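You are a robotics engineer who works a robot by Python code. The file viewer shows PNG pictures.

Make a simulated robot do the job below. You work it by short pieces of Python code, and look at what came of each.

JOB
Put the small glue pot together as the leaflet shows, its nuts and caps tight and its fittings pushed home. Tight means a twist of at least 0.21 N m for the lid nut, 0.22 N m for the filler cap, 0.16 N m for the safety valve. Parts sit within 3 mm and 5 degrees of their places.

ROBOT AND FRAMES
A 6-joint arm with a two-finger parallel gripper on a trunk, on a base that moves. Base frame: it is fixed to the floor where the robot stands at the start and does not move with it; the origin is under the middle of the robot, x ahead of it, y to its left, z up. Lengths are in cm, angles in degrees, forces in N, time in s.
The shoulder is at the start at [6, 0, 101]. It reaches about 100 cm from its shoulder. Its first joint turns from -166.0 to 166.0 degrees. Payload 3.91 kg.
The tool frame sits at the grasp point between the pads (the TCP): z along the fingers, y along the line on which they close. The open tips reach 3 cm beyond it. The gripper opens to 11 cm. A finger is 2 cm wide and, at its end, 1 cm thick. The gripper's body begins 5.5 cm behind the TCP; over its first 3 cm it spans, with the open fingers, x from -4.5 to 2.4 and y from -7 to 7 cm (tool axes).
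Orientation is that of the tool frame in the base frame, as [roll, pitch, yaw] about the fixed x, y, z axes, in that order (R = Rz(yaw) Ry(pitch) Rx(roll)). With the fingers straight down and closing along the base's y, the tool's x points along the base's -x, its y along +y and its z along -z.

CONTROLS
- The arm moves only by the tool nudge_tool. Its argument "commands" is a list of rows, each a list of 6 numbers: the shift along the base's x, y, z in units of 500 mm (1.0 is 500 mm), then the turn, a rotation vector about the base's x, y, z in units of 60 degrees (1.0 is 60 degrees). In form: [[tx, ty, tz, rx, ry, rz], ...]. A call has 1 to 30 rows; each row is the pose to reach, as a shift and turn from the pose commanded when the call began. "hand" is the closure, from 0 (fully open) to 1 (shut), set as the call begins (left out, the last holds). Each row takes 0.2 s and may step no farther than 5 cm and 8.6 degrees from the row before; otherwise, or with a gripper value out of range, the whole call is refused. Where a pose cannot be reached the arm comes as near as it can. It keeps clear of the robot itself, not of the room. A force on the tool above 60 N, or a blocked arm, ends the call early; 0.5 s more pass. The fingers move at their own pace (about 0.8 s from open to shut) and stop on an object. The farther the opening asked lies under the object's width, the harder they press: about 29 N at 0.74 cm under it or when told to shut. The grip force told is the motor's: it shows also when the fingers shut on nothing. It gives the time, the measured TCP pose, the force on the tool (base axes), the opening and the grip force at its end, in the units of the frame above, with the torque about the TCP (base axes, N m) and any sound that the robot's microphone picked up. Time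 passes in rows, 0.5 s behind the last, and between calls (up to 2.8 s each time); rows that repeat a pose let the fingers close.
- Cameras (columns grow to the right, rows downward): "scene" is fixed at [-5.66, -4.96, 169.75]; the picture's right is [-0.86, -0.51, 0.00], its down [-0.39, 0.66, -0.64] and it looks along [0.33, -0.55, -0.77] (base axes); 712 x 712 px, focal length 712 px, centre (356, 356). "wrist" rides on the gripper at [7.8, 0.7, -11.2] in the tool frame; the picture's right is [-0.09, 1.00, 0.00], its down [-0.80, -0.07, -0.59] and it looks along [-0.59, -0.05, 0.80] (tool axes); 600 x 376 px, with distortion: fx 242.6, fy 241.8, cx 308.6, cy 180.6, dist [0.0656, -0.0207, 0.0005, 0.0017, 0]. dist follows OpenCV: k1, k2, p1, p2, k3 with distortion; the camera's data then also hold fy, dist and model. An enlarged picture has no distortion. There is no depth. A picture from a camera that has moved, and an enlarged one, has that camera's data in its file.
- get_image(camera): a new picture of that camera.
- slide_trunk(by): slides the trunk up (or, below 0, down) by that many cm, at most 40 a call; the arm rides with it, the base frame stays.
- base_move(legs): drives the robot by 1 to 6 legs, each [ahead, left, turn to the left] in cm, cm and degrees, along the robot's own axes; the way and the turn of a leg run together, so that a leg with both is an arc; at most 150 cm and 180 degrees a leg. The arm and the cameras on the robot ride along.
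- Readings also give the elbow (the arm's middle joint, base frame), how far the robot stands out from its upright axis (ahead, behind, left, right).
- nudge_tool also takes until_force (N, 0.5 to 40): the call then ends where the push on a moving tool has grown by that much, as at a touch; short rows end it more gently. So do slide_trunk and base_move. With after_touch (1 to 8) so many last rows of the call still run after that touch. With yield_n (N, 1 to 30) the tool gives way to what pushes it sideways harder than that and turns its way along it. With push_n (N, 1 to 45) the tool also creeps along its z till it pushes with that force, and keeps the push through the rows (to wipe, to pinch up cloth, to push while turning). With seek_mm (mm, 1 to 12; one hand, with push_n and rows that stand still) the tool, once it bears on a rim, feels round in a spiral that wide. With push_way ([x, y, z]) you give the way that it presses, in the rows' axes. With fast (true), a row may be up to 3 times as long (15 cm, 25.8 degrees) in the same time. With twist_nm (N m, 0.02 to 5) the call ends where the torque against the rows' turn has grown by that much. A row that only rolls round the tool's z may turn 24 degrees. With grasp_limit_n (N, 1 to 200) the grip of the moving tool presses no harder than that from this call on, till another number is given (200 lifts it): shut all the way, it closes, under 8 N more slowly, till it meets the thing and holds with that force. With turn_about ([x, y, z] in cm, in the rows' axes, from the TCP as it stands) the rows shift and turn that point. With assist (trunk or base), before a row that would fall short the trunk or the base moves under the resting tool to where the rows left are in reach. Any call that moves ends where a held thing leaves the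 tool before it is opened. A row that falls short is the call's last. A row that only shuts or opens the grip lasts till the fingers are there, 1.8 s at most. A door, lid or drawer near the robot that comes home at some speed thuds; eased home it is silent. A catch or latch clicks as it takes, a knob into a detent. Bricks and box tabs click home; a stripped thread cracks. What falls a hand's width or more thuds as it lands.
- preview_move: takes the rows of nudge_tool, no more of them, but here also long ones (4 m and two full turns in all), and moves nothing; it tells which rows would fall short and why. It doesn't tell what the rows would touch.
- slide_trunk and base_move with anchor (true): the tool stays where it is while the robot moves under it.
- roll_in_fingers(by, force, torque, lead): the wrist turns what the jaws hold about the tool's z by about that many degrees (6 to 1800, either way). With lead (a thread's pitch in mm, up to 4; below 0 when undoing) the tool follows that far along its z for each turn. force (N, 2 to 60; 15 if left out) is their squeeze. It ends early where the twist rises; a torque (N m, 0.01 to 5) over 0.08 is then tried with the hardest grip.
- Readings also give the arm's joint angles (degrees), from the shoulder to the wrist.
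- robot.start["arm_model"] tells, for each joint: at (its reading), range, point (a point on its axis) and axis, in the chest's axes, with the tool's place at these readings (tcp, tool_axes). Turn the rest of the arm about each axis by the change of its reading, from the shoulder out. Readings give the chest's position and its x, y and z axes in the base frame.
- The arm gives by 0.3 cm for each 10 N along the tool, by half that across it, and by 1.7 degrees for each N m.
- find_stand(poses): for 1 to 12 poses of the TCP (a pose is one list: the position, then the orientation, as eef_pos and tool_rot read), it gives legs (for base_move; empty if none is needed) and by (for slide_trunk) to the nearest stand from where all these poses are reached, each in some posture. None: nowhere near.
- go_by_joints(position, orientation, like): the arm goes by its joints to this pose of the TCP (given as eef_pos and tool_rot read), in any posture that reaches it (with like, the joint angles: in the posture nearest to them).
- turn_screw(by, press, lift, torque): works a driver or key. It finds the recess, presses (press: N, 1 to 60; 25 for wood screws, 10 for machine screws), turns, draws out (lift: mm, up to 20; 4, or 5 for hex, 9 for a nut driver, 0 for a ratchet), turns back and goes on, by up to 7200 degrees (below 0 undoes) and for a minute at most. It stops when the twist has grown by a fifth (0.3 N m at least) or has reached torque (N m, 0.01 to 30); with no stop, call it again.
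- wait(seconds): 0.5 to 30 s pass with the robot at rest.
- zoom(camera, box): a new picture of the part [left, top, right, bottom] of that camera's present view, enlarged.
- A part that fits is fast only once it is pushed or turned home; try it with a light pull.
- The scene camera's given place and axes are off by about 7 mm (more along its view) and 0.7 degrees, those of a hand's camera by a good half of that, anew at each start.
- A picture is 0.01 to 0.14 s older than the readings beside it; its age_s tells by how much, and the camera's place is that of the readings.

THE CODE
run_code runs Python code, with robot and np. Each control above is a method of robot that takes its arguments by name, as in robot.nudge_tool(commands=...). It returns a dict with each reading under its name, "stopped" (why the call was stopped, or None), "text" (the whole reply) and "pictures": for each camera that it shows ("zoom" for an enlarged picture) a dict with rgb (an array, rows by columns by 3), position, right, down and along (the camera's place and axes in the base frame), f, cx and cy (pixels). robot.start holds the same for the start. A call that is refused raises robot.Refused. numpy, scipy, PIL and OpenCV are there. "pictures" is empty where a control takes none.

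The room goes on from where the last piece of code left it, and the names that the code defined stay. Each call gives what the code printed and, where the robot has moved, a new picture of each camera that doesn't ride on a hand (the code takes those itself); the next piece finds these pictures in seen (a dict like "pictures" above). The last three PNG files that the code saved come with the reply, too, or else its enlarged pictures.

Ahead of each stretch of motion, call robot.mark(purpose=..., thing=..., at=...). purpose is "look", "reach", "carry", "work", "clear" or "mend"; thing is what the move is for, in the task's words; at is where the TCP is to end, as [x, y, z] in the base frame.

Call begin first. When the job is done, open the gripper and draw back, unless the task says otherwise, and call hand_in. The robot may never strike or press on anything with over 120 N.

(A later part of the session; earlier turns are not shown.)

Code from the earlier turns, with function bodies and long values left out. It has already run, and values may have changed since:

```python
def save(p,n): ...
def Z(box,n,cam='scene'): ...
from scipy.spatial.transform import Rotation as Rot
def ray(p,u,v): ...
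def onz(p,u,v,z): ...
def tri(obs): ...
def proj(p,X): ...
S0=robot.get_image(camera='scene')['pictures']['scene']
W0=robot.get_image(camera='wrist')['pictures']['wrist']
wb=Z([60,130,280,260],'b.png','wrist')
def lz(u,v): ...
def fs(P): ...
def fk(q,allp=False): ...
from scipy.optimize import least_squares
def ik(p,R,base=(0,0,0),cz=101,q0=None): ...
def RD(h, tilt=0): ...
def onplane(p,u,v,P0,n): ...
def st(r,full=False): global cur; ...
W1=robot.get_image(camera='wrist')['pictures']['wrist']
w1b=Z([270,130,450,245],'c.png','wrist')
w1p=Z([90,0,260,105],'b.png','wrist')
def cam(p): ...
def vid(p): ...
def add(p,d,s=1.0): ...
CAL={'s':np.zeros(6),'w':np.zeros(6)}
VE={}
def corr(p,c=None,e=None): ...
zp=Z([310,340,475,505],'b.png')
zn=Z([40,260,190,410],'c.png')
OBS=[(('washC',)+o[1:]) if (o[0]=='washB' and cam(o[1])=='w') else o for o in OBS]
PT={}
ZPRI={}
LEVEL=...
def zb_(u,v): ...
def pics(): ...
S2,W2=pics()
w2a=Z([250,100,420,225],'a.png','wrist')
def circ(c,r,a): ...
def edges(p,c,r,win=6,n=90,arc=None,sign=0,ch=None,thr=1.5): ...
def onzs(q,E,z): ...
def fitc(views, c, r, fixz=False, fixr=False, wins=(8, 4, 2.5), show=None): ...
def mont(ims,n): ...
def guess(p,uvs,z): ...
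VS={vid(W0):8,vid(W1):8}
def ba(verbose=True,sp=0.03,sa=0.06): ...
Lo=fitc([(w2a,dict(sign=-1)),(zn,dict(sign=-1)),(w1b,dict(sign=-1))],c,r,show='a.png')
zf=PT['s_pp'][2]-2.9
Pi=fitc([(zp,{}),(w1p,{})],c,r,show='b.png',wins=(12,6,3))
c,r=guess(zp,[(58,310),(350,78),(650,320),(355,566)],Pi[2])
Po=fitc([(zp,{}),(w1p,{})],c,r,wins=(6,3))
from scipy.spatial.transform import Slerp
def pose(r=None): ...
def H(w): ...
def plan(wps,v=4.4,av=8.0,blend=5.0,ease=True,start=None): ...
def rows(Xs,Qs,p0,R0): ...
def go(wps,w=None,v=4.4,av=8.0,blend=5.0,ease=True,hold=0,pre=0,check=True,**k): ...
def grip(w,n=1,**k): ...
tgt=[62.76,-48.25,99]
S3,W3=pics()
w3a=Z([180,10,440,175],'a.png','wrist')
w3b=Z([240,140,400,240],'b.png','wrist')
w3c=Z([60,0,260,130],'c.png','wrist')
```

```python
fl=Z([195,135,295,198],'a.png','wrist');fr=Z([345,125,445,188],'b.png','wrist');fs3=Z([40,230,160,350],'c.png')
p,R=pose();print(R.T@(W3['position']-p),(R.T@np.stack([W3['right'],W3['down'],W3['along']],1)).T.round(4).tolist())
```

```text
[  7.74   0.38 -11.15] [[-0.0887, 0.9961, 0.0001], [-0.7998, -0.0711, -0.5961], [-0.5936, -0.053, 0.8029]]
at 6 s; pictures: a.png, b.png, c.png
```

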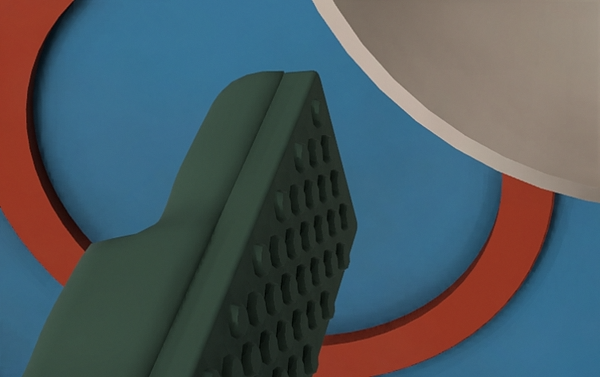

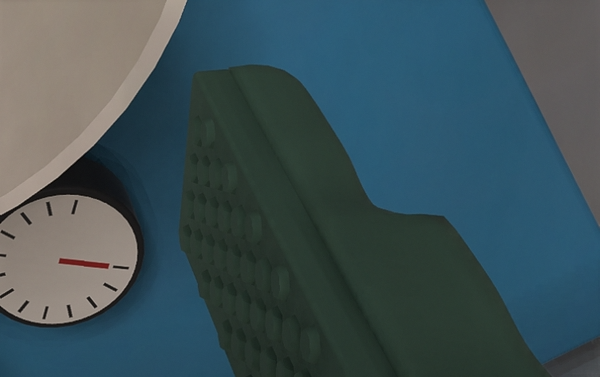

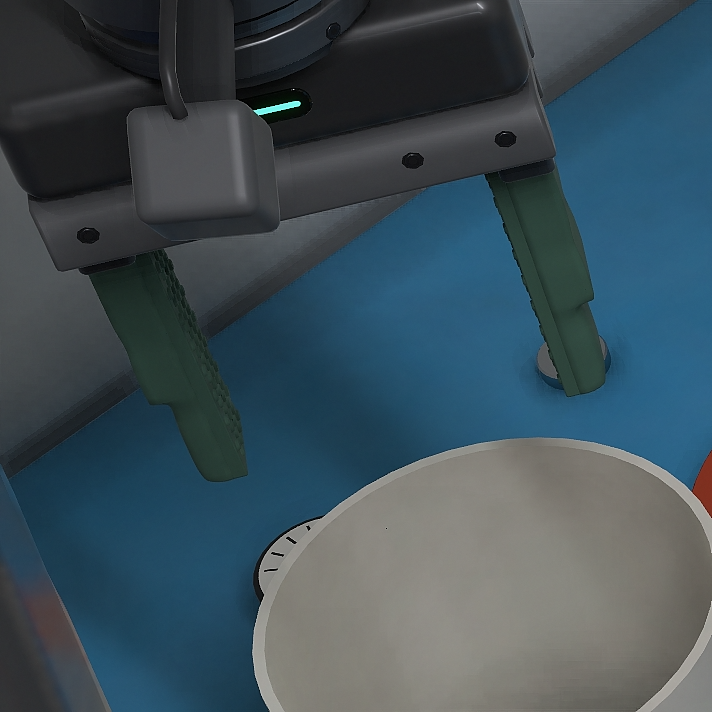

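```python
r=robot.get_image(camera='wrist');print({k:v for k,v in r.items() if k!='pictures'});print(r['pictures']['wrist']['position'],W3['position'],fl['position'])
for W,rr in ((W0,([36.77,-24.02,115.55],[-180,0,-180])),(W1,([35.79,-45.15,115.56],[179.9,0,149.8])),(W2,([44.48,-48.53,115.59],[180,0,154.8]))):
    R=Rot.from_euler('xyz',rr[1],degrees=True).as_matrix();print((R.T@(W['position']-rr[0])).round(3).tolist(),(R.T@np.stack([W['right'],W['down'],W['along']],1)).T.round(4).tolist())
```

```text
{'stopped': None, 'text': 'taken', 'taken': ''}
[ 57.2  -42.65 110.11] [ 57.2  -42.65 110.11] [ 57.2  -42.65 110.11]
[7.97, 0.52, -11.24] [[-0.0876, 0.9961, 0.001], [-0.8013, -0.0699, -0.5941], [-0.5919, -0.0529, 0.8044]]
[7.83, 0.669, -11.129] [[-0.0872, 0.9963, -0.0012], [-0.801, -0.0708, -0.5943], [-0.5921, -0.051, 0.8042]]
[7.785, 0.691, -11.08] [[-0.0868, 0.9963, -0.0019], [-0.8016, -0.0709, -0.5936], [-0.5916, -0.05, 0.8048]]
at 6 s; pictures: none, as the robot has not moved
```

```python
from scipy.sparse import lil_matrix
TC=dict(position=np.array([7.8,0.69,-11.18]),right=np.array([-0.0877,0.99615,0]),down=np.array([-0.8012,-0.0705,-0.5943]),along=np.array([-0.592,-0.0521,0.8043]))
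def Rc(p):
    R=np.stack([p['right'],p['down'],p['along']],1);U,_,Vt=np.linalg.svd(R);return U@Vt
FULL={}  # vid of zoom pictures differs by 'along'; key on position only
def vid(p): return tuple(float(a) for a in np.round(p['position'],3))
print(np.array(fl['along']),W3['along'],fl['cx'],fl['cy'],fl['f'])
```

```text
[ 0.42 -0.42 -0.81] [ 0.42 -0.42 -0.81] 675.5 272.5 1447.7
at 6 s; pictures: none, as the robot has not moved
```

```python
VE={};VS={vid(W0):2.5,vid(W1):2.5}
COBS=[];RAD={};FOBS=[];FP=np.array([1.0,0.03,3.0]);COAX=[]
def meta(p): return {k:v for k,v in p.items() if k not in('rgb','_g')}
def addc(name,p,c,r,win=3,n=24,s=1.0,**k):
    E=edges(p,np.array(c),r,win,n,**k)
    if len(E)>3: COBS.append((name,meta(p),E,s))
    PT.setdefault(name,np.array(c,float));RAD.setdefault(name,r);return len(E)
def addf(p,w,d):
    q=meta(p);q.update(TC)
    for (sx,sy),uv in d.items(): FOBS.append((q,w,sx,sy,np.array(uv,float)))
def corr(p,c=None,e=None):
    if p.get('corr'): return p
    c=CAL[cam(p)] if c is None else c
    if e is None: e=VE.get(vid(p),np.zeros(6))
    R=Rc(p);R2=R@Rot.from_rotvec(np.radians(c[3:]+e[3:])).as_matrix()
    q=dict(p);q['position']=np.array(p['position'])+R@(c[:3]+e[:3]);q['right'],q['down'],q['along']=R2.T;q['corr']=True
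    return q
def ba(verbose=True,sp=0.08,sa=0.07):
    cnt={}
    for o in OBS: cnt.setdefault(o[0],set()).add(vid(o[1]))
    lev=set(sum(LEVEL,[]))
    cn=sorted(set(o[0] for o in COBS))
    names=[n for n in cnt if (len(cnt[n])>1 or n in lev or n in ZPRI) and n not in cn]+cn
    obs=[o for o in OBS if o[0] in names]
    views=sorted(set(vid(o[1]) for o in obs+COBS if cam(o[1])=='w'))
    X0=[]
    for n in names:
        if n in PT: X0.append(PT[n]);continue
        ob=[(corr(o[1]),o[2],o[3]) for o in obs if o[0]==n]
        X0.append(tri(ob)[0] if len(cnt[n])>1 else onz(*ob[0],80))
    nv=len(views);SG=np.array([[sp*VS.get(v,1)]*3+[sa*min(1.5,VS.get(v,1))]*3 for v in views])
    LI=[[names.index(n) for n in L if n in names] for L in LEVEL];CI=[[names.index(n) for n in L if n in names] for L in COAX]
    # flat arrays: one row per measured pixel
    A=[(names.index(o[0]),o[1],o[2],o[3],o[4],-1) for o in obs]+[(names.index(o[0]),o[1],e[0],e[1],o[3],cn.index(o[0])) for o in COBS for e in o[2]]
    ii=np.array([a[0] for a in A]);vi=np.array([views.index(vid(a[1])) if cam(a[1])=='w' else nv for a in A]);sg=np.array([a[4] for a in A]);ci=np.array([a[5] for a in A])
    def nrm(p,u,v):
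        o,d=ray(p,u,v);d=Rc(p).T@d;return d/d[2]
    D=np.array([nrm(a[1],a[2],a[3]) for a in A]);F=np.array([a[1]['f'] for a in A])
    VP=np.zeros((nv+1,3));VR=np.zeros((nv+1,3,3))
    for a,v in zip(A,vi): VP[v]=a[1]['position'];VR[v]=Rc(a[1])
    FD=np.array([nrm(o[0],*o[4]) for o in FOBS]);FF=np.array([o[0]['f'] for o in FOBS]);FW=np.array([[o[1],o[2],o[3]] for o in FOBS]);RT=Rc(TC)
    m=ci<0;npt=len(names)
    def f(x,rep=False):
        cs,cw,fp=x[:6],x[6:12],x[12:15];E=x[15:15+6*nv].reshape(-1,6);X=x[15+6*nv:15+6*nv+3*npt].reshape(-1,3);rr=x[15+6*nv+3*npt:]
        C=np.vstack([cw+E,cs]);P=VP+np.einsum('vij,vj->vi',VR,C[:,:3]);Q=VR@Rot.from_rotvec(np.radians(C[:,3:])).as_matrix()
        Y=np.einsum('nji,nj->ni',Q[vi],X[ii]-P[vi]);d=(Y[m,:2]/Y[m,2:]-D[m,:2])*(F[m]/sg[m])[:,None];R=[d.ravel()]
        if rep:
            for a,dd in zip([a for a in A if a[5]<0],d):
                if np.abs(dd).max()>3: print('  resid',names[a[0]],cam(a[1]),np.round(a[1]['position']),dd*a[4])
        if (~m).any():
            k=~m;W=np.einsum('nij,nj->ni',Q[vi[k]],D[k]);Z_=P[vi[k]]+W*((X[ii[k],2]-P[vi[k],2])/W[:,2])[:,None]
            R.append((np.linalg.norm(Z_[:,:2]-X[ii[k],:2],axis=1)-rr[ci[k]])*F[k]/Y[k,2]/sg[k])
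        if len(FOBS):
            T=np.c_[FW[:,1]*fp[0],FW[:,2]*(FW[:,0]/2+fp[1]),np.full(len(FW),fp[2])]
            Y=(T-(TC['position']+RT@cw[:3]))@(RT@Rot.from_rotvec(np.radians(cw[3:])).as_matrix());d=(Y[:,:2]/Y[:,2:]-FD[:,:2])*Y[:,2:]/0.03;R.append(d.ravel())
            if rep: print('finger resid mm',np.round(d*.3,1).tolist(),fp)
        R+=[cs/np.array([.5,.5,.9,.5,.5,.5]),cw/np.array([.3,.3,.5,.3,.3,.3]),(E/SG).ravel(),(fp-[.97,.03,2.97])/[.15,.06,.08]]
        for L in LI:
            if len(L)>1: z=X[L,2];R.append((z-z.mean())/0.02)
        for L in CI:
            if len(L)>1: z=X[L,:2];R.append((z-z.mean(0)).ravel()/0.015)
        for n,(z,s) in ZPRI.items():
            if n in names: R.append([(X[names.index(n),2]-z)/s])
        return np.concatenate(R)
    x0=np.r_[CAL['s'],CAL['w'],FP,np.concatenate([VE.get(v,np.zeros(6)) for v in views]),np.ravel(X0),[RAD[n] for n in cn]]
    s=least_squares(f,x0,loss='soft_l1',f_scale=2.0,max_nfev=30);x=s.x
    CAL['s'],CAL['w']=x[:6],x[6:12];FP[:]=x[12:15]
    for i,v in enumerate(views): VE[v]=x[15+6*i:21+6*i]
    sd=np.sqrt(np.diag(np.linalg.pinv(s.jac.T@s.jac)));o=15+6*nv
    for i,n in enumerate(names): PT[n]=x[o+3*i:][:3]
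    for i,n in enumerate(cn): RAD[n]=x[o+3*npt+i]
    print('cal s',CAL['s'],sd[:6],'\ncal w',CAL['w'],sd[6:12],'rms',np.sqrt(np.mean(s.fun**2)))
    f(x,True)
    if verbose:
        for i,n in enumerate(names):
            if verbose is True or n in verbose: print(n,PT[n],sd[o+3*i:][:3],round(RAD.get(n,0),3))
ba(False)
add(w3b,dict(washA=(250,248),nutA=(87,341),gauge=(426.5,108)));add(w3c,dict(lh_pm=(352,72)));add(w3a,dict(socket=(297.5,160)));add(w2a,dict(socket=(356,116.5)))
addf(fl,7.5,{(1,-1):(317,71),(-1,-1):(356,227)});addf(fr,7.5,{(1,1):(193,71),(-1,1):(180,240)})
addf(w2a,11,{(1,1):(516,104),(-1,1):(502,189)});addf(wb,11,{(1,-1):(429,58),(-1,-1):(454,132)})
for p in (w2a,zn,w1b):
    x=fitc([(p,dict(sign=-1))],Lo[:3],Lo[3],fixz=True);addc('liner',p,x[:3],x[3],sign=-1)
c,r=guess(w3a,[(135,205),(298,41),(463,205),(300,365)],Lo[2]);x=fitc([(w3a,dict(sign=-1))],c,r,fixz=True,wins=(4,3));addc('liner',w3a,x[:3],x[3],sign=-1)
for p in (zp,w1p):
    x=fitc([(p,{})],Po[:3],Po[3],fixz=True);addc('flange',p,x[:3],x[3])
COAX=[['liner','socket']]
ba(['lc','washA','nutA','s_pp','stirtop','liner','socket','flange'])
```

```text
cal s [-0.17 -0.44 -0.76 -0.22 -0.48  0.52] [0.36 0.37 0.67 0.2  0.22 0.24] 
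cal w [-0.06 -0.09  0.36 -0.04  0.01 -0.18] [0.26 0.27 0.5  0.22 0.21 0.24] rms 0.40397005703677086
circle [62.749, -48.244, 89.403, 5.997] n [89] med 0.21
circle [62.729, -48.245, 89.403, 6.002] n [88] med 0.25
circle [62.78, -48.248, 89.403, 5.998] n [90] med 0.23
circle [62.734, -48.227, 89.403, 6.005] n [90] med 0.17
circle [19.998, -55.887, 89.471, 9.527] n [90] med 0.26
circle [19.977, -55.852, 89.471, 9.557] n [43] med 0.03
cal s [-0.17 -0.27 -0.1  -0.38 -0.42  0.47] [0.22 0.19 0.35 0.09 0.11 0.11] 
cal w [-0.27 -0.53  0.94  0.14  0.12 -0.15] [0.04 0.06 0.15 0.11 0.12 0.1 ] rms 0.439716561506066
finger resid mm [[-0.1, -0.0], [0.1, 0.1], [0.0, 0.1], [-0.1, -0.2], [0.0, 0.0], [-0.0, 0.0], [-0.0, -0.1], [0.0, -0.0]] [0.97 0.07 2.94]
lc [ 44.07 -47.65  77.86] [0.09 0.09 0.22] 0
stirtop [ 23.1  -76.86  94.01] [0.15 0.23 0.25] 0
washA [ 77.68 -63.89  76.6 ] [0.22 0.17 0.27] 0
nutA [ 75.47 -73.16  77.91] [0.21 0.2  0.27] 0
s_pp [ 26.42 -50.75  91.74] [0.11 0.1  0.21] 0
socket [ 62.53 -48.27  78.96] [0.11 0.09 0.26] 0
flange [ 19.87 -55.86  88.9 ] [0.13 0.12 0.21] 9.492
liner [ 62.54 -48.27  88.69] [0.11 0.08 0.19] 5.991
at 6 s; pictures: none, as the robot has not moved
```

```python
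def toolpic(p,useVE=True):
    q=corr(p,np.zeros(6),VE.get(vid(p),np.zeros(6)) if useVE else np.zeros(6));R=Rc(q)@Rc(TC).T
    return q['position']-R@TC['position'],R
print(toolpic(W3)[0],Rot.from_matrix(toolpic(W3)[1]).as_euler('xyz',degrees=True))
CMD=[toolpic(W3)[0]*.6+.4*np.array([62.76,-48.25,99]),RD(-40)]
def go(wps,w=None,v=4.4,av=8.0,blend=5.0,ease=True,hold=0,pre=0,check=True,**k):
    Xs,Qs,p0,R0=plan(wps,v,av,blend,ease,start=CMD);rw=[[0.]*6]*pre+rows(Xs,Qs,p0,R0);rw+=[rw[-1]]*hold
    assert len(rw)<=30,len(rw)
    if check and len(rw)>3:
        t=robot.preview_move(commands=rw)['text']
        if t!='every row is in reach': raise RuntimeError(t)
    if w is not None: k['hand']=H(w)
    r=robot.nudge_tool(commands=rw,**k);st(r)
    if r['stopped'] is None and 'push_n' not in k and 'yield_n' not in k:
        CMD[:]=[Xs[-1],Qs[-1].as_matrix()]
        d=np.array(r['eef_pos'])-CMD[0];da=np.degrees(Rot.from_matrix(pose(r)[1]@CMD[1].T).as_rotvec());print('   read-cmd',d,da)
    else:
        print(r['text']);sync()
    return r
def sync(keepR=True):
    p=robot.get_image(camera='wrist')['pictures']['wrist'];a,R=toolpic(p);CMD[0]=(a+np.array(cur['eef_pos']))/2
    if not keepR: CMD[1]=Rot.from_matrix(np.array([R,pose()[1]])).mean().as_matrix()
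    print('   sync',CMD[0])
go([[62.54,-48.27,95],[62.54,-48.27,89.75]],v=3,blend=2)
robot.mark(purpose='work',thing='liner: spread the fingers inside it',at=[62.54,-48.27,89.75])
grip(9.8,3)
S4,W4=pics();save(W4,'a.png');Z([60,270,200,410],'b.png')
```

```text
[ 62.72 -48.18  98.9 ] [179.91  -0.08 139.96]
t 7.5 pos [62.66, -47.96, 89.99] rot [179.9, -0.2, 140.0] F [-0.2, 0.0, 0.5] M [-0.03, 0.02, -0.01] w 7.5 g 0.0 stop None
   read-cmd [0.12 0.31 0.24] [ 0.21  0.09 -0.  ]
t 13.0 pos [62.65, -47.95, 90.02] rot [179.8, -0.2, 140.0] F [0.4, 0.1, 0.4] M [0.04, -0.06, 0.0] w 9.28 g 0.0 stop None
at 13 s; pictures: scene, a.png, b.png
```

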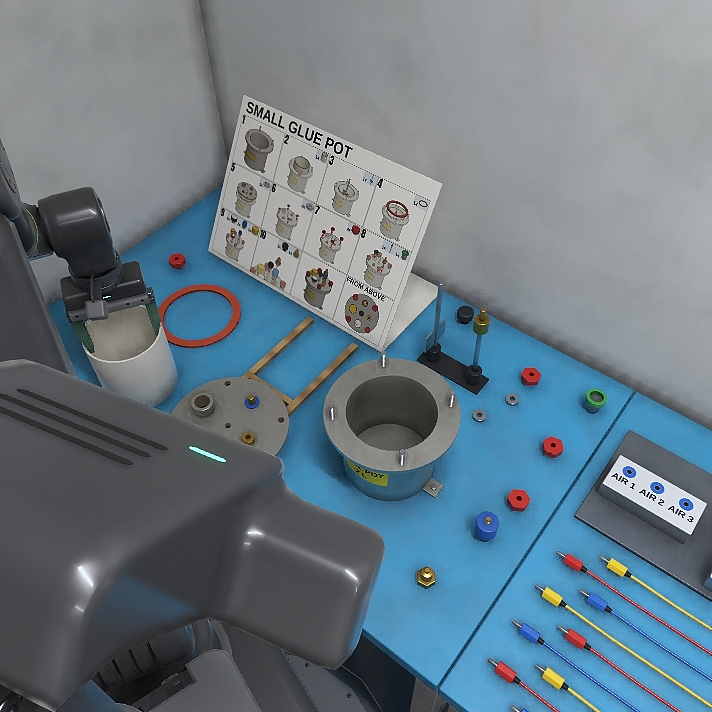

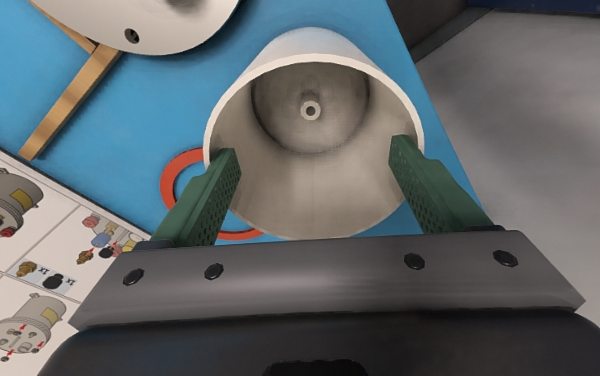

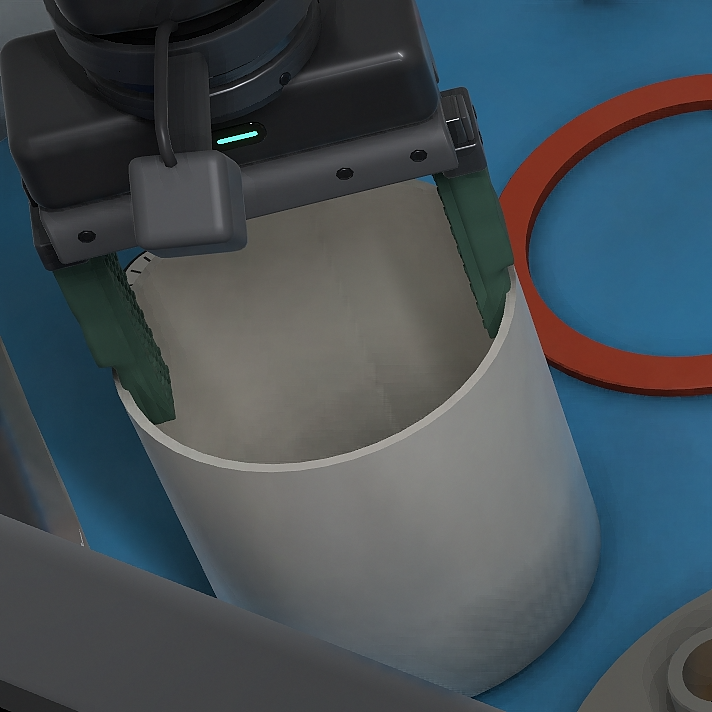

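```python
def grip(w,n=1,**k): return st(robot.nudge_tool(commands=[[0]*6]*n,hand=H(w),**k))
w4a=Z([190,20,440,177],'c.png','wrist');print(toolpic(W4)[0]-CMD[0])
robot.mark(purpose='carry',thing='liner',at=[19.87,-55.86,90.2])
go([[62.54,-48.27,92.5]],v=2)
S5,W5=pics();w5a=Z([190,20,440,177],'b.png','wrist');mont([w4a,w5a],'a.png');print(toolpic(W5)[0]-CMD[0])
```

```text
[-0.03  0.29  0.14]
t 14.1 pos [62.77, -47.9, 92.48] rot [179.9, -0.3, 140.0] F [0.2, 0.2, -1.8] M [-0.01, 0.02, -0.02] w 9.28 g 0.1 stop None
   read-cmd [ 0.23  0.37 -0.02] [ 0.27  0.17 -0.  ]
[ 0.09  0.24 -0.1 ]
at 14 s; pictures: scene, c.png, b.png, a.png
```

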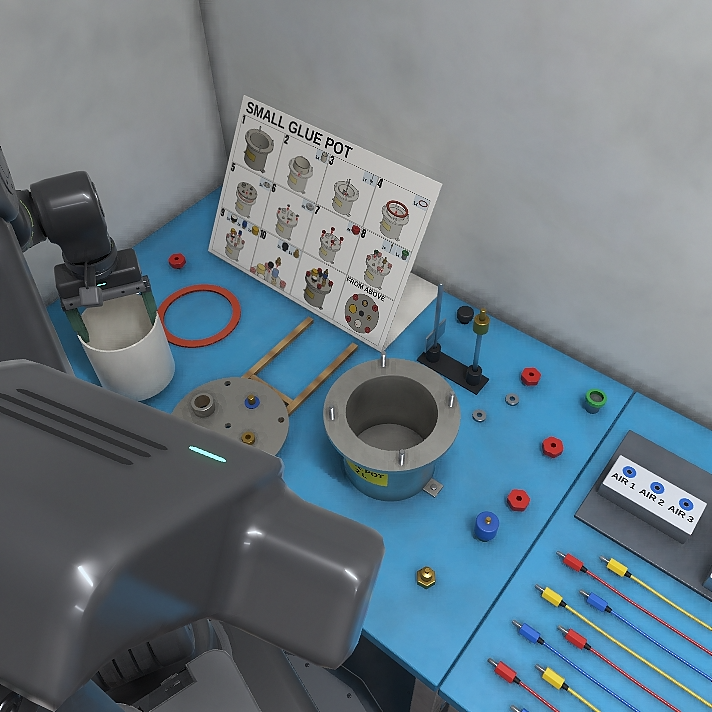

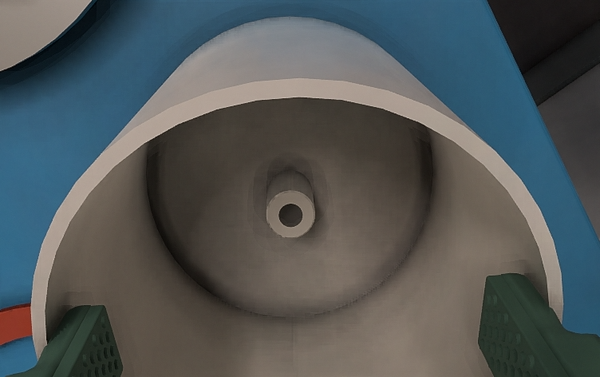

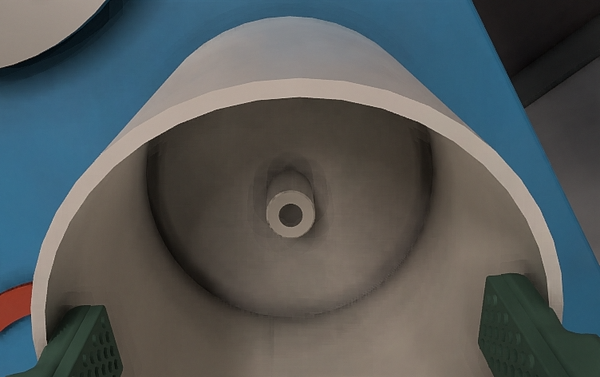

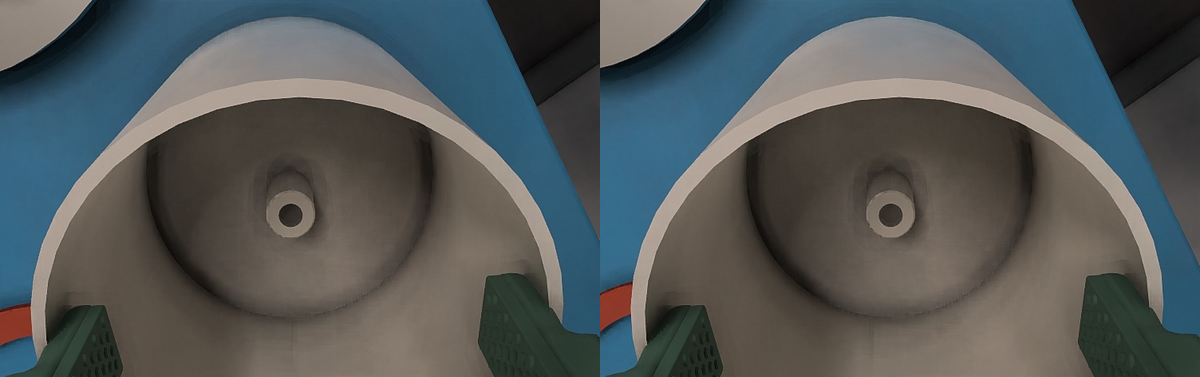

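```python
CMD[0]=CMD[0]+[0.1,0.27,0.05]
def cp(p):
    q=meta(p);q['rgb']=p['rgb'];R=CMD[1];q['position']=CMD[0]+R@TC['position']
    for k in('right','down','along'): q[k]=R@TC[k]
    return q
q=cp(w5a);x=fitc([(q,dict(sign=-1,arc=(50,230)))],CMD[0]+[0,0,-1.1],6.0,fixr=True,wins=(12,6,3));print('rim in tool',CMD[1].T@(x[:3]-CMD[0]))
sk=onz(corr(q),290.5,215,x[2]-9.73);print('socket',CMD[1].T@(sk-CMD[0]))
go([([62,-48.5,101],RD(-42)),([42,-54,110],RD(-70)),([19.87,-55.86,108],RD(-97))],blend=8,v=4.0,av=7)
S6,W6=pics();save(W6,'a.png');print(toolpic(W6)[0]-CMD[0])
```

```text
circle [62.721, -48.056, 91.266, 6.0] n [85] med 0.21
rim in tool [-0.1   0.01  1.28]
socket [-0.12 -0.07 11.01]
t 17.6 pos [19.55, -55.73, 108.02] rot [-179.9, 0.0, 83.1] F [-0.1, -1.0, -2.0] M [-0.01, 0.01, 0.01] w 9.28 g 0.1 stop None
   read-cmd [-0.32  0.13  0.02] [0.01 0.1  0.1 ]
[-0.5   0.12 -0.09]
at 18 s; pictures: scene, a.png
```

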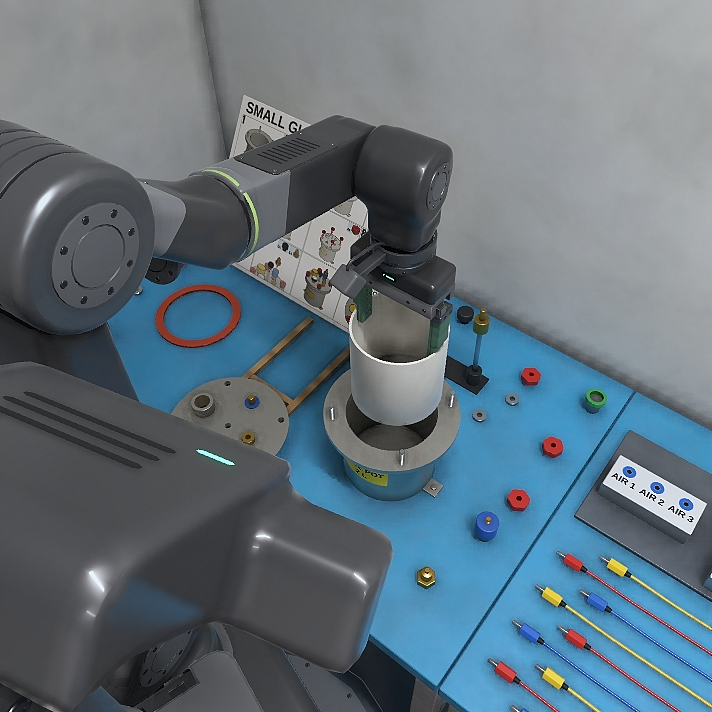

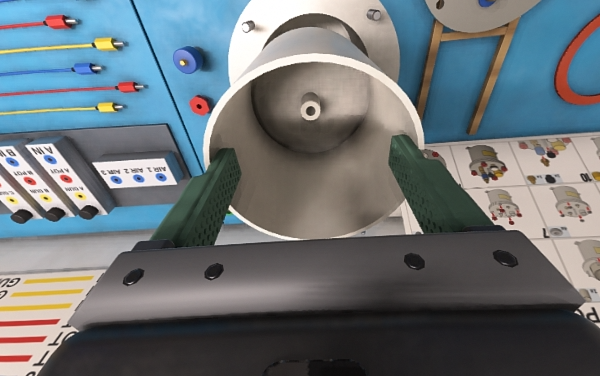

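```python
w6a=Z([215,0,415,125],'a.png','wrist');w6b=Z([410,0,600,140],'b.png','wrist');s6=Z([310,290,480,480],'c.png')
```

```text
at 18 s; pictures: a.png, b.png, c.png
```

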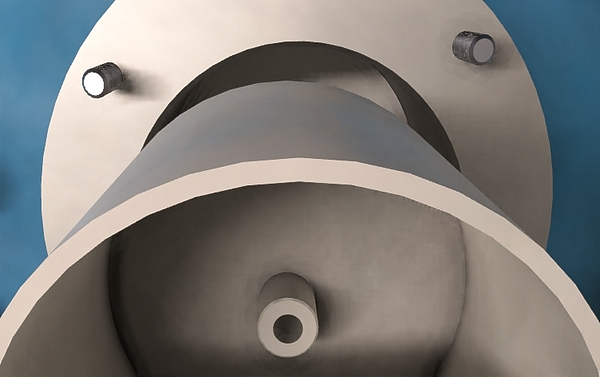

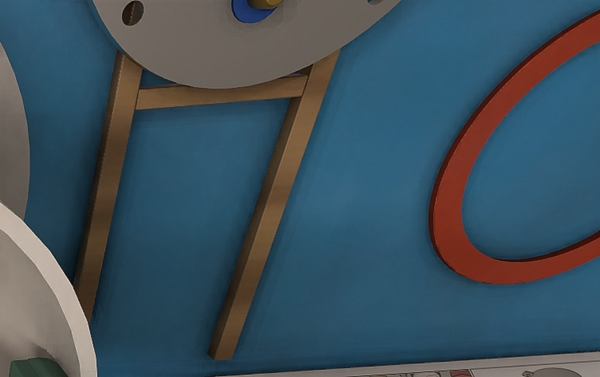

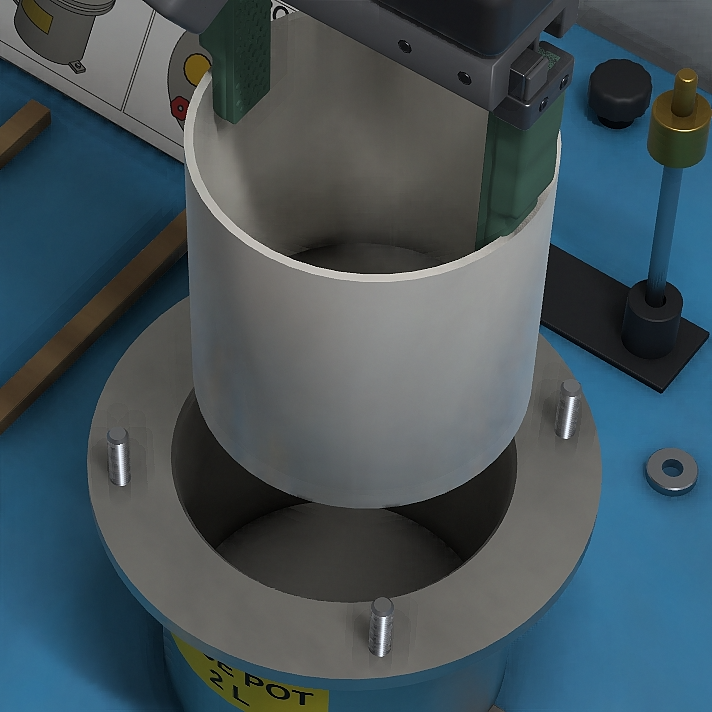

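```python
add(w6a,dict(s_mp=(94,84),s_pp=(483.5,50)));add(w6b,dict(lh_mm=(132,13)))
x=fitc([(w6a,dict(arc=(0,170)))],PT['flange'],RAD['flange'],fixz=True,fixr=True,wins=(12,6,3));addc('flange',w6a,x[:3],x[3],arc=(0,170))
x=fitc([(w6a,dict(arc=(35,135),sign=1))],PT['flange'],6.39,fixz=True,fixr=True,wins=(12,6,3));addc('bore',w6a,x[:3],x[3],arc=(35,135),sign=1,n=12)
x=fitc([(zp,dict(sign=1))],PT['flange'],6.39,fixz=True);addc('bore',zp,x[:3],x[3],sign=1)
LEVEL.append(['flange','bore']);COAX.append(['flange','bore'])
tp=toolpic(W6)[0]
x=fitc([(w6a,dict(sign=-1,arc=(20,150)))],tp+[0,0,-1.28],6.0,fixr=True,wins=(16,6,3));addc('liner6',w6a,x[:3],x[3],sign=-1,arc=(20,150))
x=fitc([(s6,dict(sign=1,arc=(40,170)))],x[:3],5.7,fixr=True,fixz=True,wins=(10,5,3),show='a.png');addc('liner6i',s6,x[:3],5.7,sign=1,arc=(40,170))
x=fitc([(w6a,dict(sign=1,arc=(20,150)))],PT['liner6'],5.7,fixr=True,fixz=True,wins=(6,3));addc('liner6i',w6a,x[:3],5.7,sign=1,arc=(20,150))
LEVEL.append(['liner6','liner6i']);COAX.append(['liner6','liner6i'])
ba(['s_pp','s_mp','s_mm','s_pm','liner6','liner6i','flange','bore','stirtop','lc','washA'])
print('tool',toolpic(W6)[0],VE[vid(W6)]);print('socket',onz(corr(w6a),288,329,PT['liner6'][2]-9.73))
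```

```text
circle [19.708, -55.674, 88.901, 9.492] n [49] med 0.02
circle [19.715, -55.671, 88.901, 6.39] n [90] med 0.01
circle [19.863, -55.853, 88.901, 6.388] n [90] med 0.25
circle [19.378, -55.851, 106.601, 6.0] n [71] med 0.18
circle [19.542, -56.058, 106.601, 5.7] n [90] med 0.26
circle [19.378, -55.854, 106.601, 5.7] n [80] med 0.18
cal s [-0.19 -0.1  -0.2  -0.33 -0.4   0.55] [0.17 0.15 0.25 0.07 0.1  0.09] 
cal w [-0.28 -0.53  0.92  0.13  0.17 -0.07] [0.03 0.05 0.13 0.08 0.11 0.08] rms 0.442780009779079
finger resid mm [[-0.1, 0.0], [0.1, 0.2], [0.0, 0.0], [-0.1, -0.3], [-0.0, -0.0], [-0.0, -0.1], [-0.0, -0.0], [0.0, 0.1]] [0.98 0.07 2.94]
lc [ 44.06 -47.6   77.82] [0.08 0.08 0.22] 0
stirtop [ 23.02 -76.78  93.98] [0.1  0.21 0.24] 0
washA [ 77.71 -63.91  76.56] [0.21 0.16 0.26] 0
s_pm [ 24.86 -62.34  91.72] [0.08 0.11 0.19] 0
s_pp [ 26.39 -50.67  91.71] [0.07 0.08 0.19] 0
s_mm [ 13.24 -60.74  91.72] [0.1  0.12 0.19] 0
s_mp [ 14.78 -49.13  91.72] [0.09 0.09 0.19] 0
bore [ 19.8  -55.73  88.9 ] [0.08 0.09 0.2 ] 6.384
flange [ 19.81 -55.74  88.91] [0.08 0.09 0.2 ] 9.497
liner6 [ 19.43 -55.88 106.66] [0.07 0.1  0.17] 5.993
liner6i [ 19.43 -55.88 106.66] [0.07 0.1  0.16] 5.69
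tool [ 19.42 -55.8  107.92] [ 0.04  0.04  0.01 -0.01  0.06  0.01]
socket [ 19.36 -55.93  96.93]
at 18 s; pictures: a.png
```

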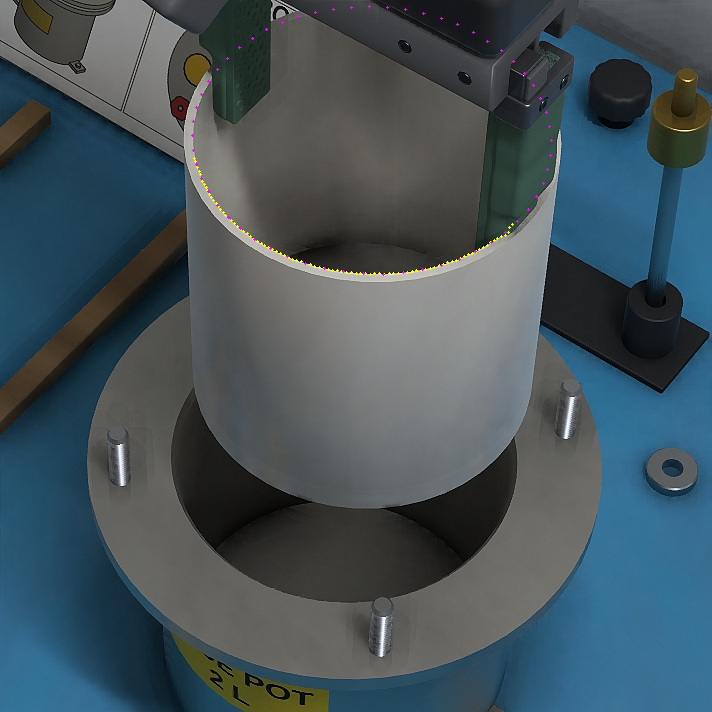

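```python
CMD[0]=np.array([19.40,-55.90,107.93])  # track the liner's axis
go([[19.81,-55.74,103.5]],v=2)
S7,W7=pics();w7a=Z([200,0,430,140],'a.png','wrist');print(toolpic(W7)[0])
x=fitc([(w7a,dict(arc=(0,170)))],PT['flange'],RAD['flange'],fixz=True,fixr=True,wins=(12,6,3))
y=fitc([(w7a,dict(sign=-1,arc=(20,150)))],toolpic(W7)[0]+[0,0,-1.28],6.0,fixr=True,wins=(16,6,3));print(x-y)
```

```text
t 19.0 pos [20.17, -55.87, 103.62] rot [-179.9, 0.0, 83.1] F [0.1, 0.4, -1.1] M [0.01, -0.03, 0.02] w 9.28 g 0.2 stop None
   read-cmd [ 0.36 -0.13  0.12] [0.01 0.1  0.1 ]
[ 20.11 -56.   103.42]
circle [19.767, -55.898, 88.908, 9.497] n [52] med 0.2
circle [20.118, -56.089, 102.16, 6.0] n [90] med 0.18
[ -0.35   0.19 -13.25   3.5 ]
at 19 s; pictures: scene, a.png
```

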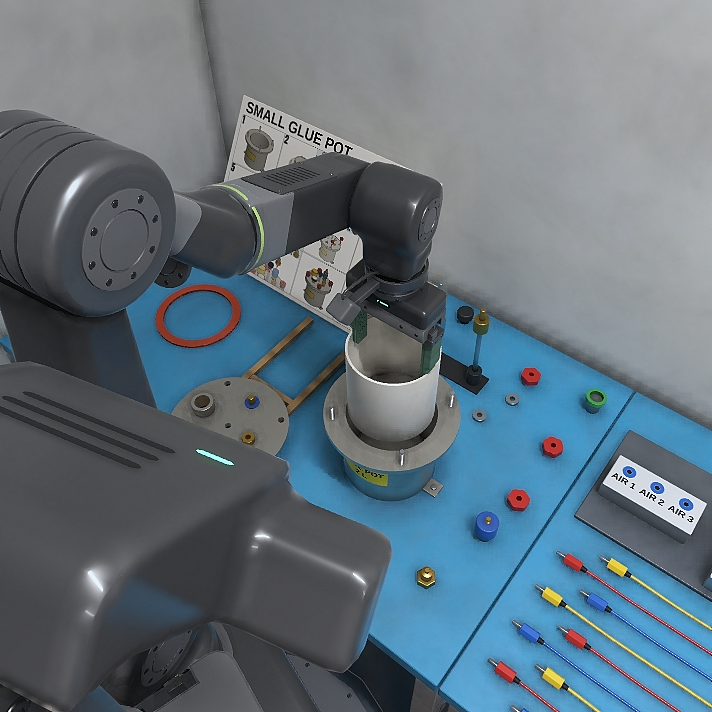

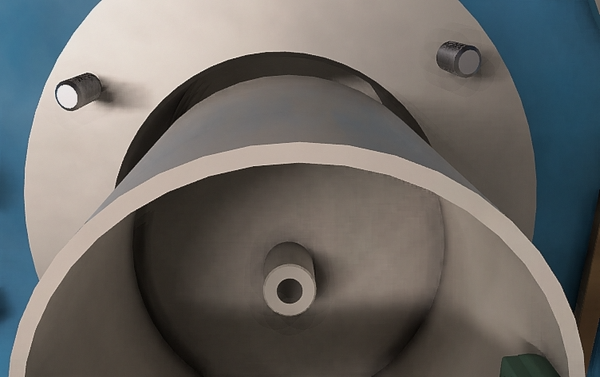

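```python
CMD[0]=np.array([20.16,-55.93,103.5])
go([[19.88,-55.78,102.6],[19.88,-55.78,89.4]],v=1.2,blend=0.3,ease=False,until_force=6)
S8,W8=pics();w8a=Z([150,0,480,200],'a.png','wrist');s8=Z([310,310,480,480],'b.png')
```

```text
t 25.1 pos [19.73, -55.42, 90.55] rot [179.8, -0.2, 83.0] F [-1.1, 1.1, 1.6] M [0.06, -0.05, 0.04] w 9.28 g 0.1 stop stopped in row 12: the force on the tool changed by as much as was asked; the commanded pose now lies on the row's line, as far along as the tool got
time: 25.1
eef_pos: [19.73, -55.42, 90.55]
tool_rot: [179.8, -0.2, 83.0]
ft_force: [-1.1, 1.1, 1.6]
moment: [0.06, -0.05, 0.04]
gripper_width: 9.28
grasp_force: 0.1
joint angles: [65.7, 33.4, 0.0, 100.5, 0.2, 46.2, 5.9]
elbow: [26.51, -33.04, 139.78]
joints allow a turn about the tool's z of: [160.0, -180.0]
trunk travel left (down, up): [-42.5, 11.5]
robot x, y, heading: [22.05, -11.18, -25.3]
stands out: [28.6, 28.0, 28.0, 45.8]
chest position: [21.47, -11.14, 100.96]
chest axes: [[0.9047, -0.426, 0.0001], [0.4259, 0.9047, 0.0013], [-0.0007, -0.0012, 1.0]]
stopped in row 12: the force on the tool changed by as much as was asked; the commanded pose now lies on the row's line, as far along as the tool got
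   sync [ 19.73 -55.45  90.56]
at 25 s; pictures: scene, a.png, b.png
```

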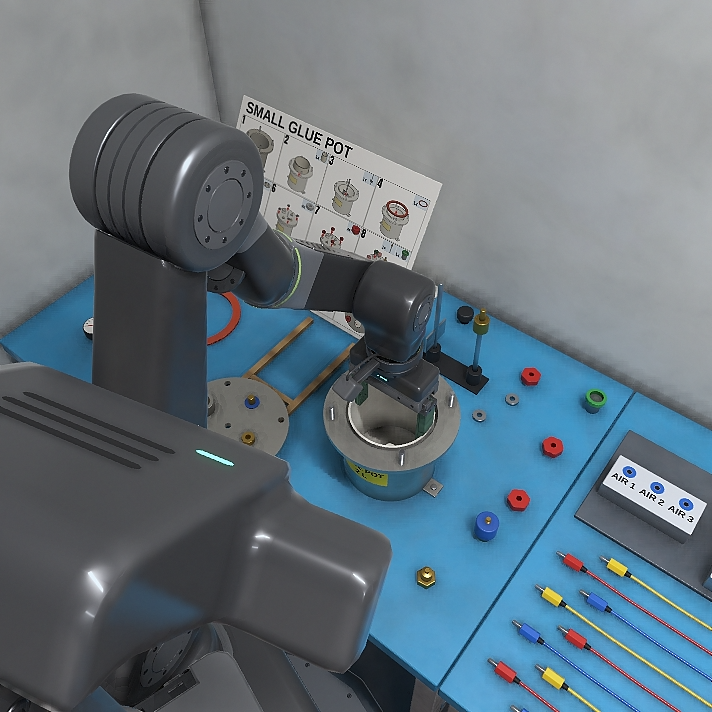

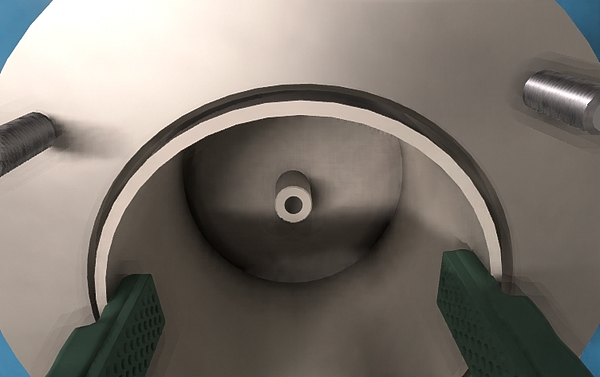

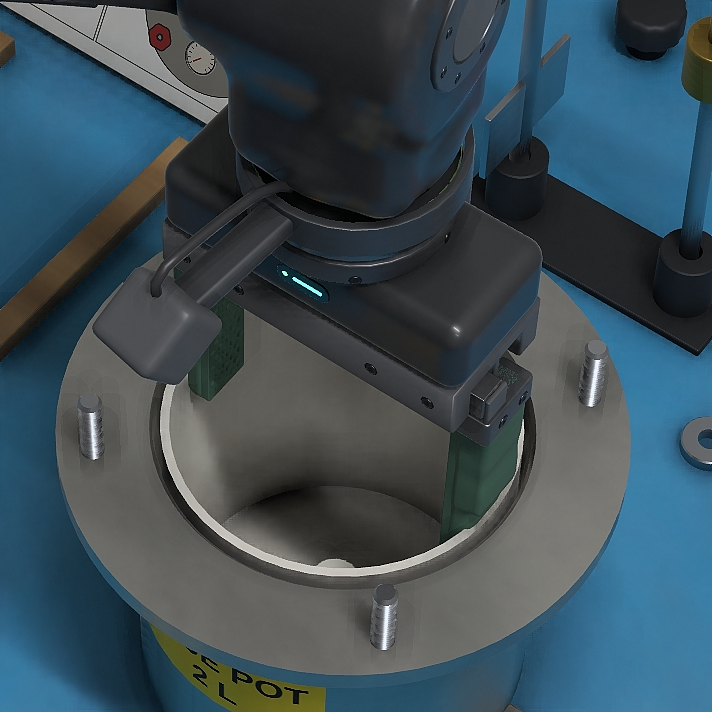

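```python
x=fitc([(w8a,dict(arc=(20,150),sign=1))],PT['flange'],RAD['bore'],fixz=True,fixr=True,wins=(8,4,3),show='a.png')
x2=fitc([(w8a,dict(arc=(-10,175)))],PT['flange'],RAD['flange'],fixz=True,fixr=True,wins=(12,6,3))
y=fitc([(w8a,dict(sign=-1,arc=(10,160)))],toolpic(W8)[0]+[0,0,-1.28],6.0,fixr=True,wins=(8,4,3));print(x-y)
print('socket',onz(corr(w8a),293.5,205,y[2]-9.73))
x=fitc([(s8,dict(arc=(30,200),sign=1))],PT['flange'],RAD['bore'],fixz=True,fixr=True,wins=(4,3))
y=fitc([(s8,dict(sign=-1,arc=(30,200)))],y[:3],6.0,fixr=True,fixz=True,wins=(8,4,3),show='b.png');print(x-y)
```

```text
circle [19.747, -55.75, 88.908, 6.448] n [90] med 0.01
circle [19.759, -55.646, 88.908, 9.497] n [12] med 0.08
circle [19.724, -55.576, 89.321, 6.0] n [90] med 0.16
[ 0.02 -0.17 -0.41  0.45]
socket [ 19.68 -55.58  79.59]
circle [19.801, -55.733, 88.908, 6.384] n [89] med 0.24
circle [19.758, -55.582, 89.32, 6.0] n [90] med 0.25
[ 0.04 -0.15 -0.41  0.38]
at 25 s; pictures: a.png, b.png
```

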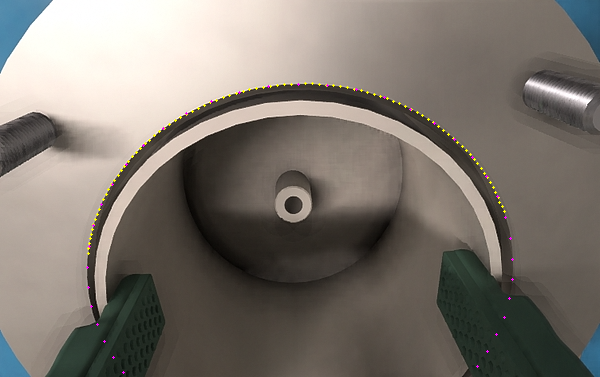

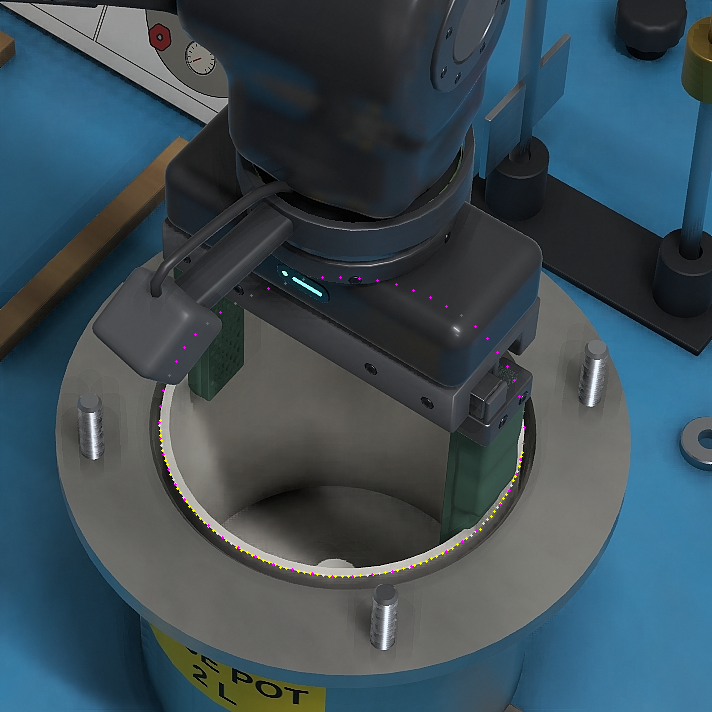

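```python
print('leaflet TR',tri([(corr(S0),442,183),(corr(W1),24,240)]),'BR',tri([(corr(S0),383,350),(corr(W1),187,119)]))
go([CMD[0]+[0.03,-0.14,0.03]])
robot.mark(purpose='clear',thing='liner',at=[19.8,-55.7,97])
grip(7.5)
robot.mark(purpose='reach',thing='stirrer',at=[23.0,-76.8,94])
go([([19.8,-55.8,99],RD(-95)),([22,-68,102],RD(-85)),([23.02,-76.78,100],RD(-80))],w=3.5,blend=4)
S9,W9=pics();save(W9,'a.png');print(toolpic(W9)[0])
```

```text
leaflet TR (array([ 29.25, -88.32, 102.47]), [0.08523982208257459, 0.08523982208261432]) BR (array([ 31.27, -73.88,  76.06]), [0.35688469507927495, 0.3568846950792657])
t 26.5 pos [19.98, -55.74, 90.53] rot [179.9, -0.2, 83.0] F [-0.1, 1.2, -1.1] M [-0.03, 0.0, -0.01] w 9.28 g 0.0 stop None
   read-cmd [ 0.22 -0.15 -0.06] [ 0.19 -0.12 -0.  ]
t 27.5 pos [20.06, -55.65, 90.46] rot [179.9, -0.3, 83.0] F [-0.5, 0.2, 0.2] M [0.03, 0.01, 0.0] w 7.51 g 0.0 stop None
t 29.8 pos [23.34, -76.94, 99.98] rot [179.8, -0.4, 99.9] F [0.9, 0.2, -0.2] M [0.0, -0.01, -0.01] w 3.5 g 0.0 stop None
   read-cmd [ 0.32 -0.16 -0.02] [ 0.43 -0.13 -0.1 ]
[ 23.47 -77.05 100.02]
at 30 s; pictures: scene, a.png
```

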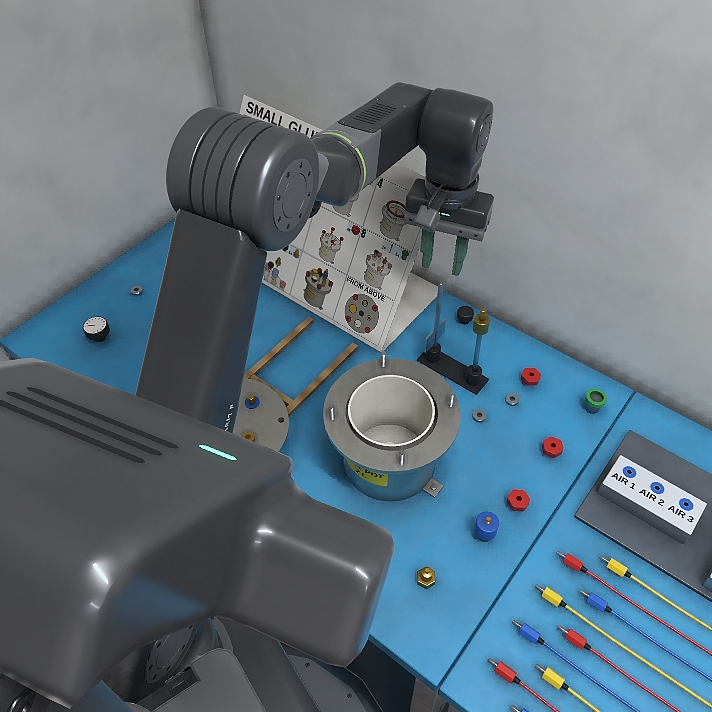

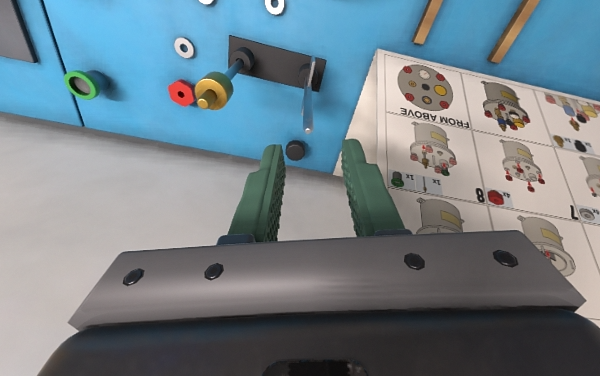

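```python
w9a=Z([225,45,385,195],'a.png','wrist');w9b=Z([150,0,330,113],'b.png','wrist');s9=Z([390,220,530,400],'c.png')
w9c=robot.zoom(camera='wrist',box=[40,20,260,158])['pictures']['zoom'];s9p=robot.zoom(camera='scene',box=[310,340,475,505])['pictures']['zoom']
```

```text
at 30 s; pictures: a.png, b.png, c.png
```

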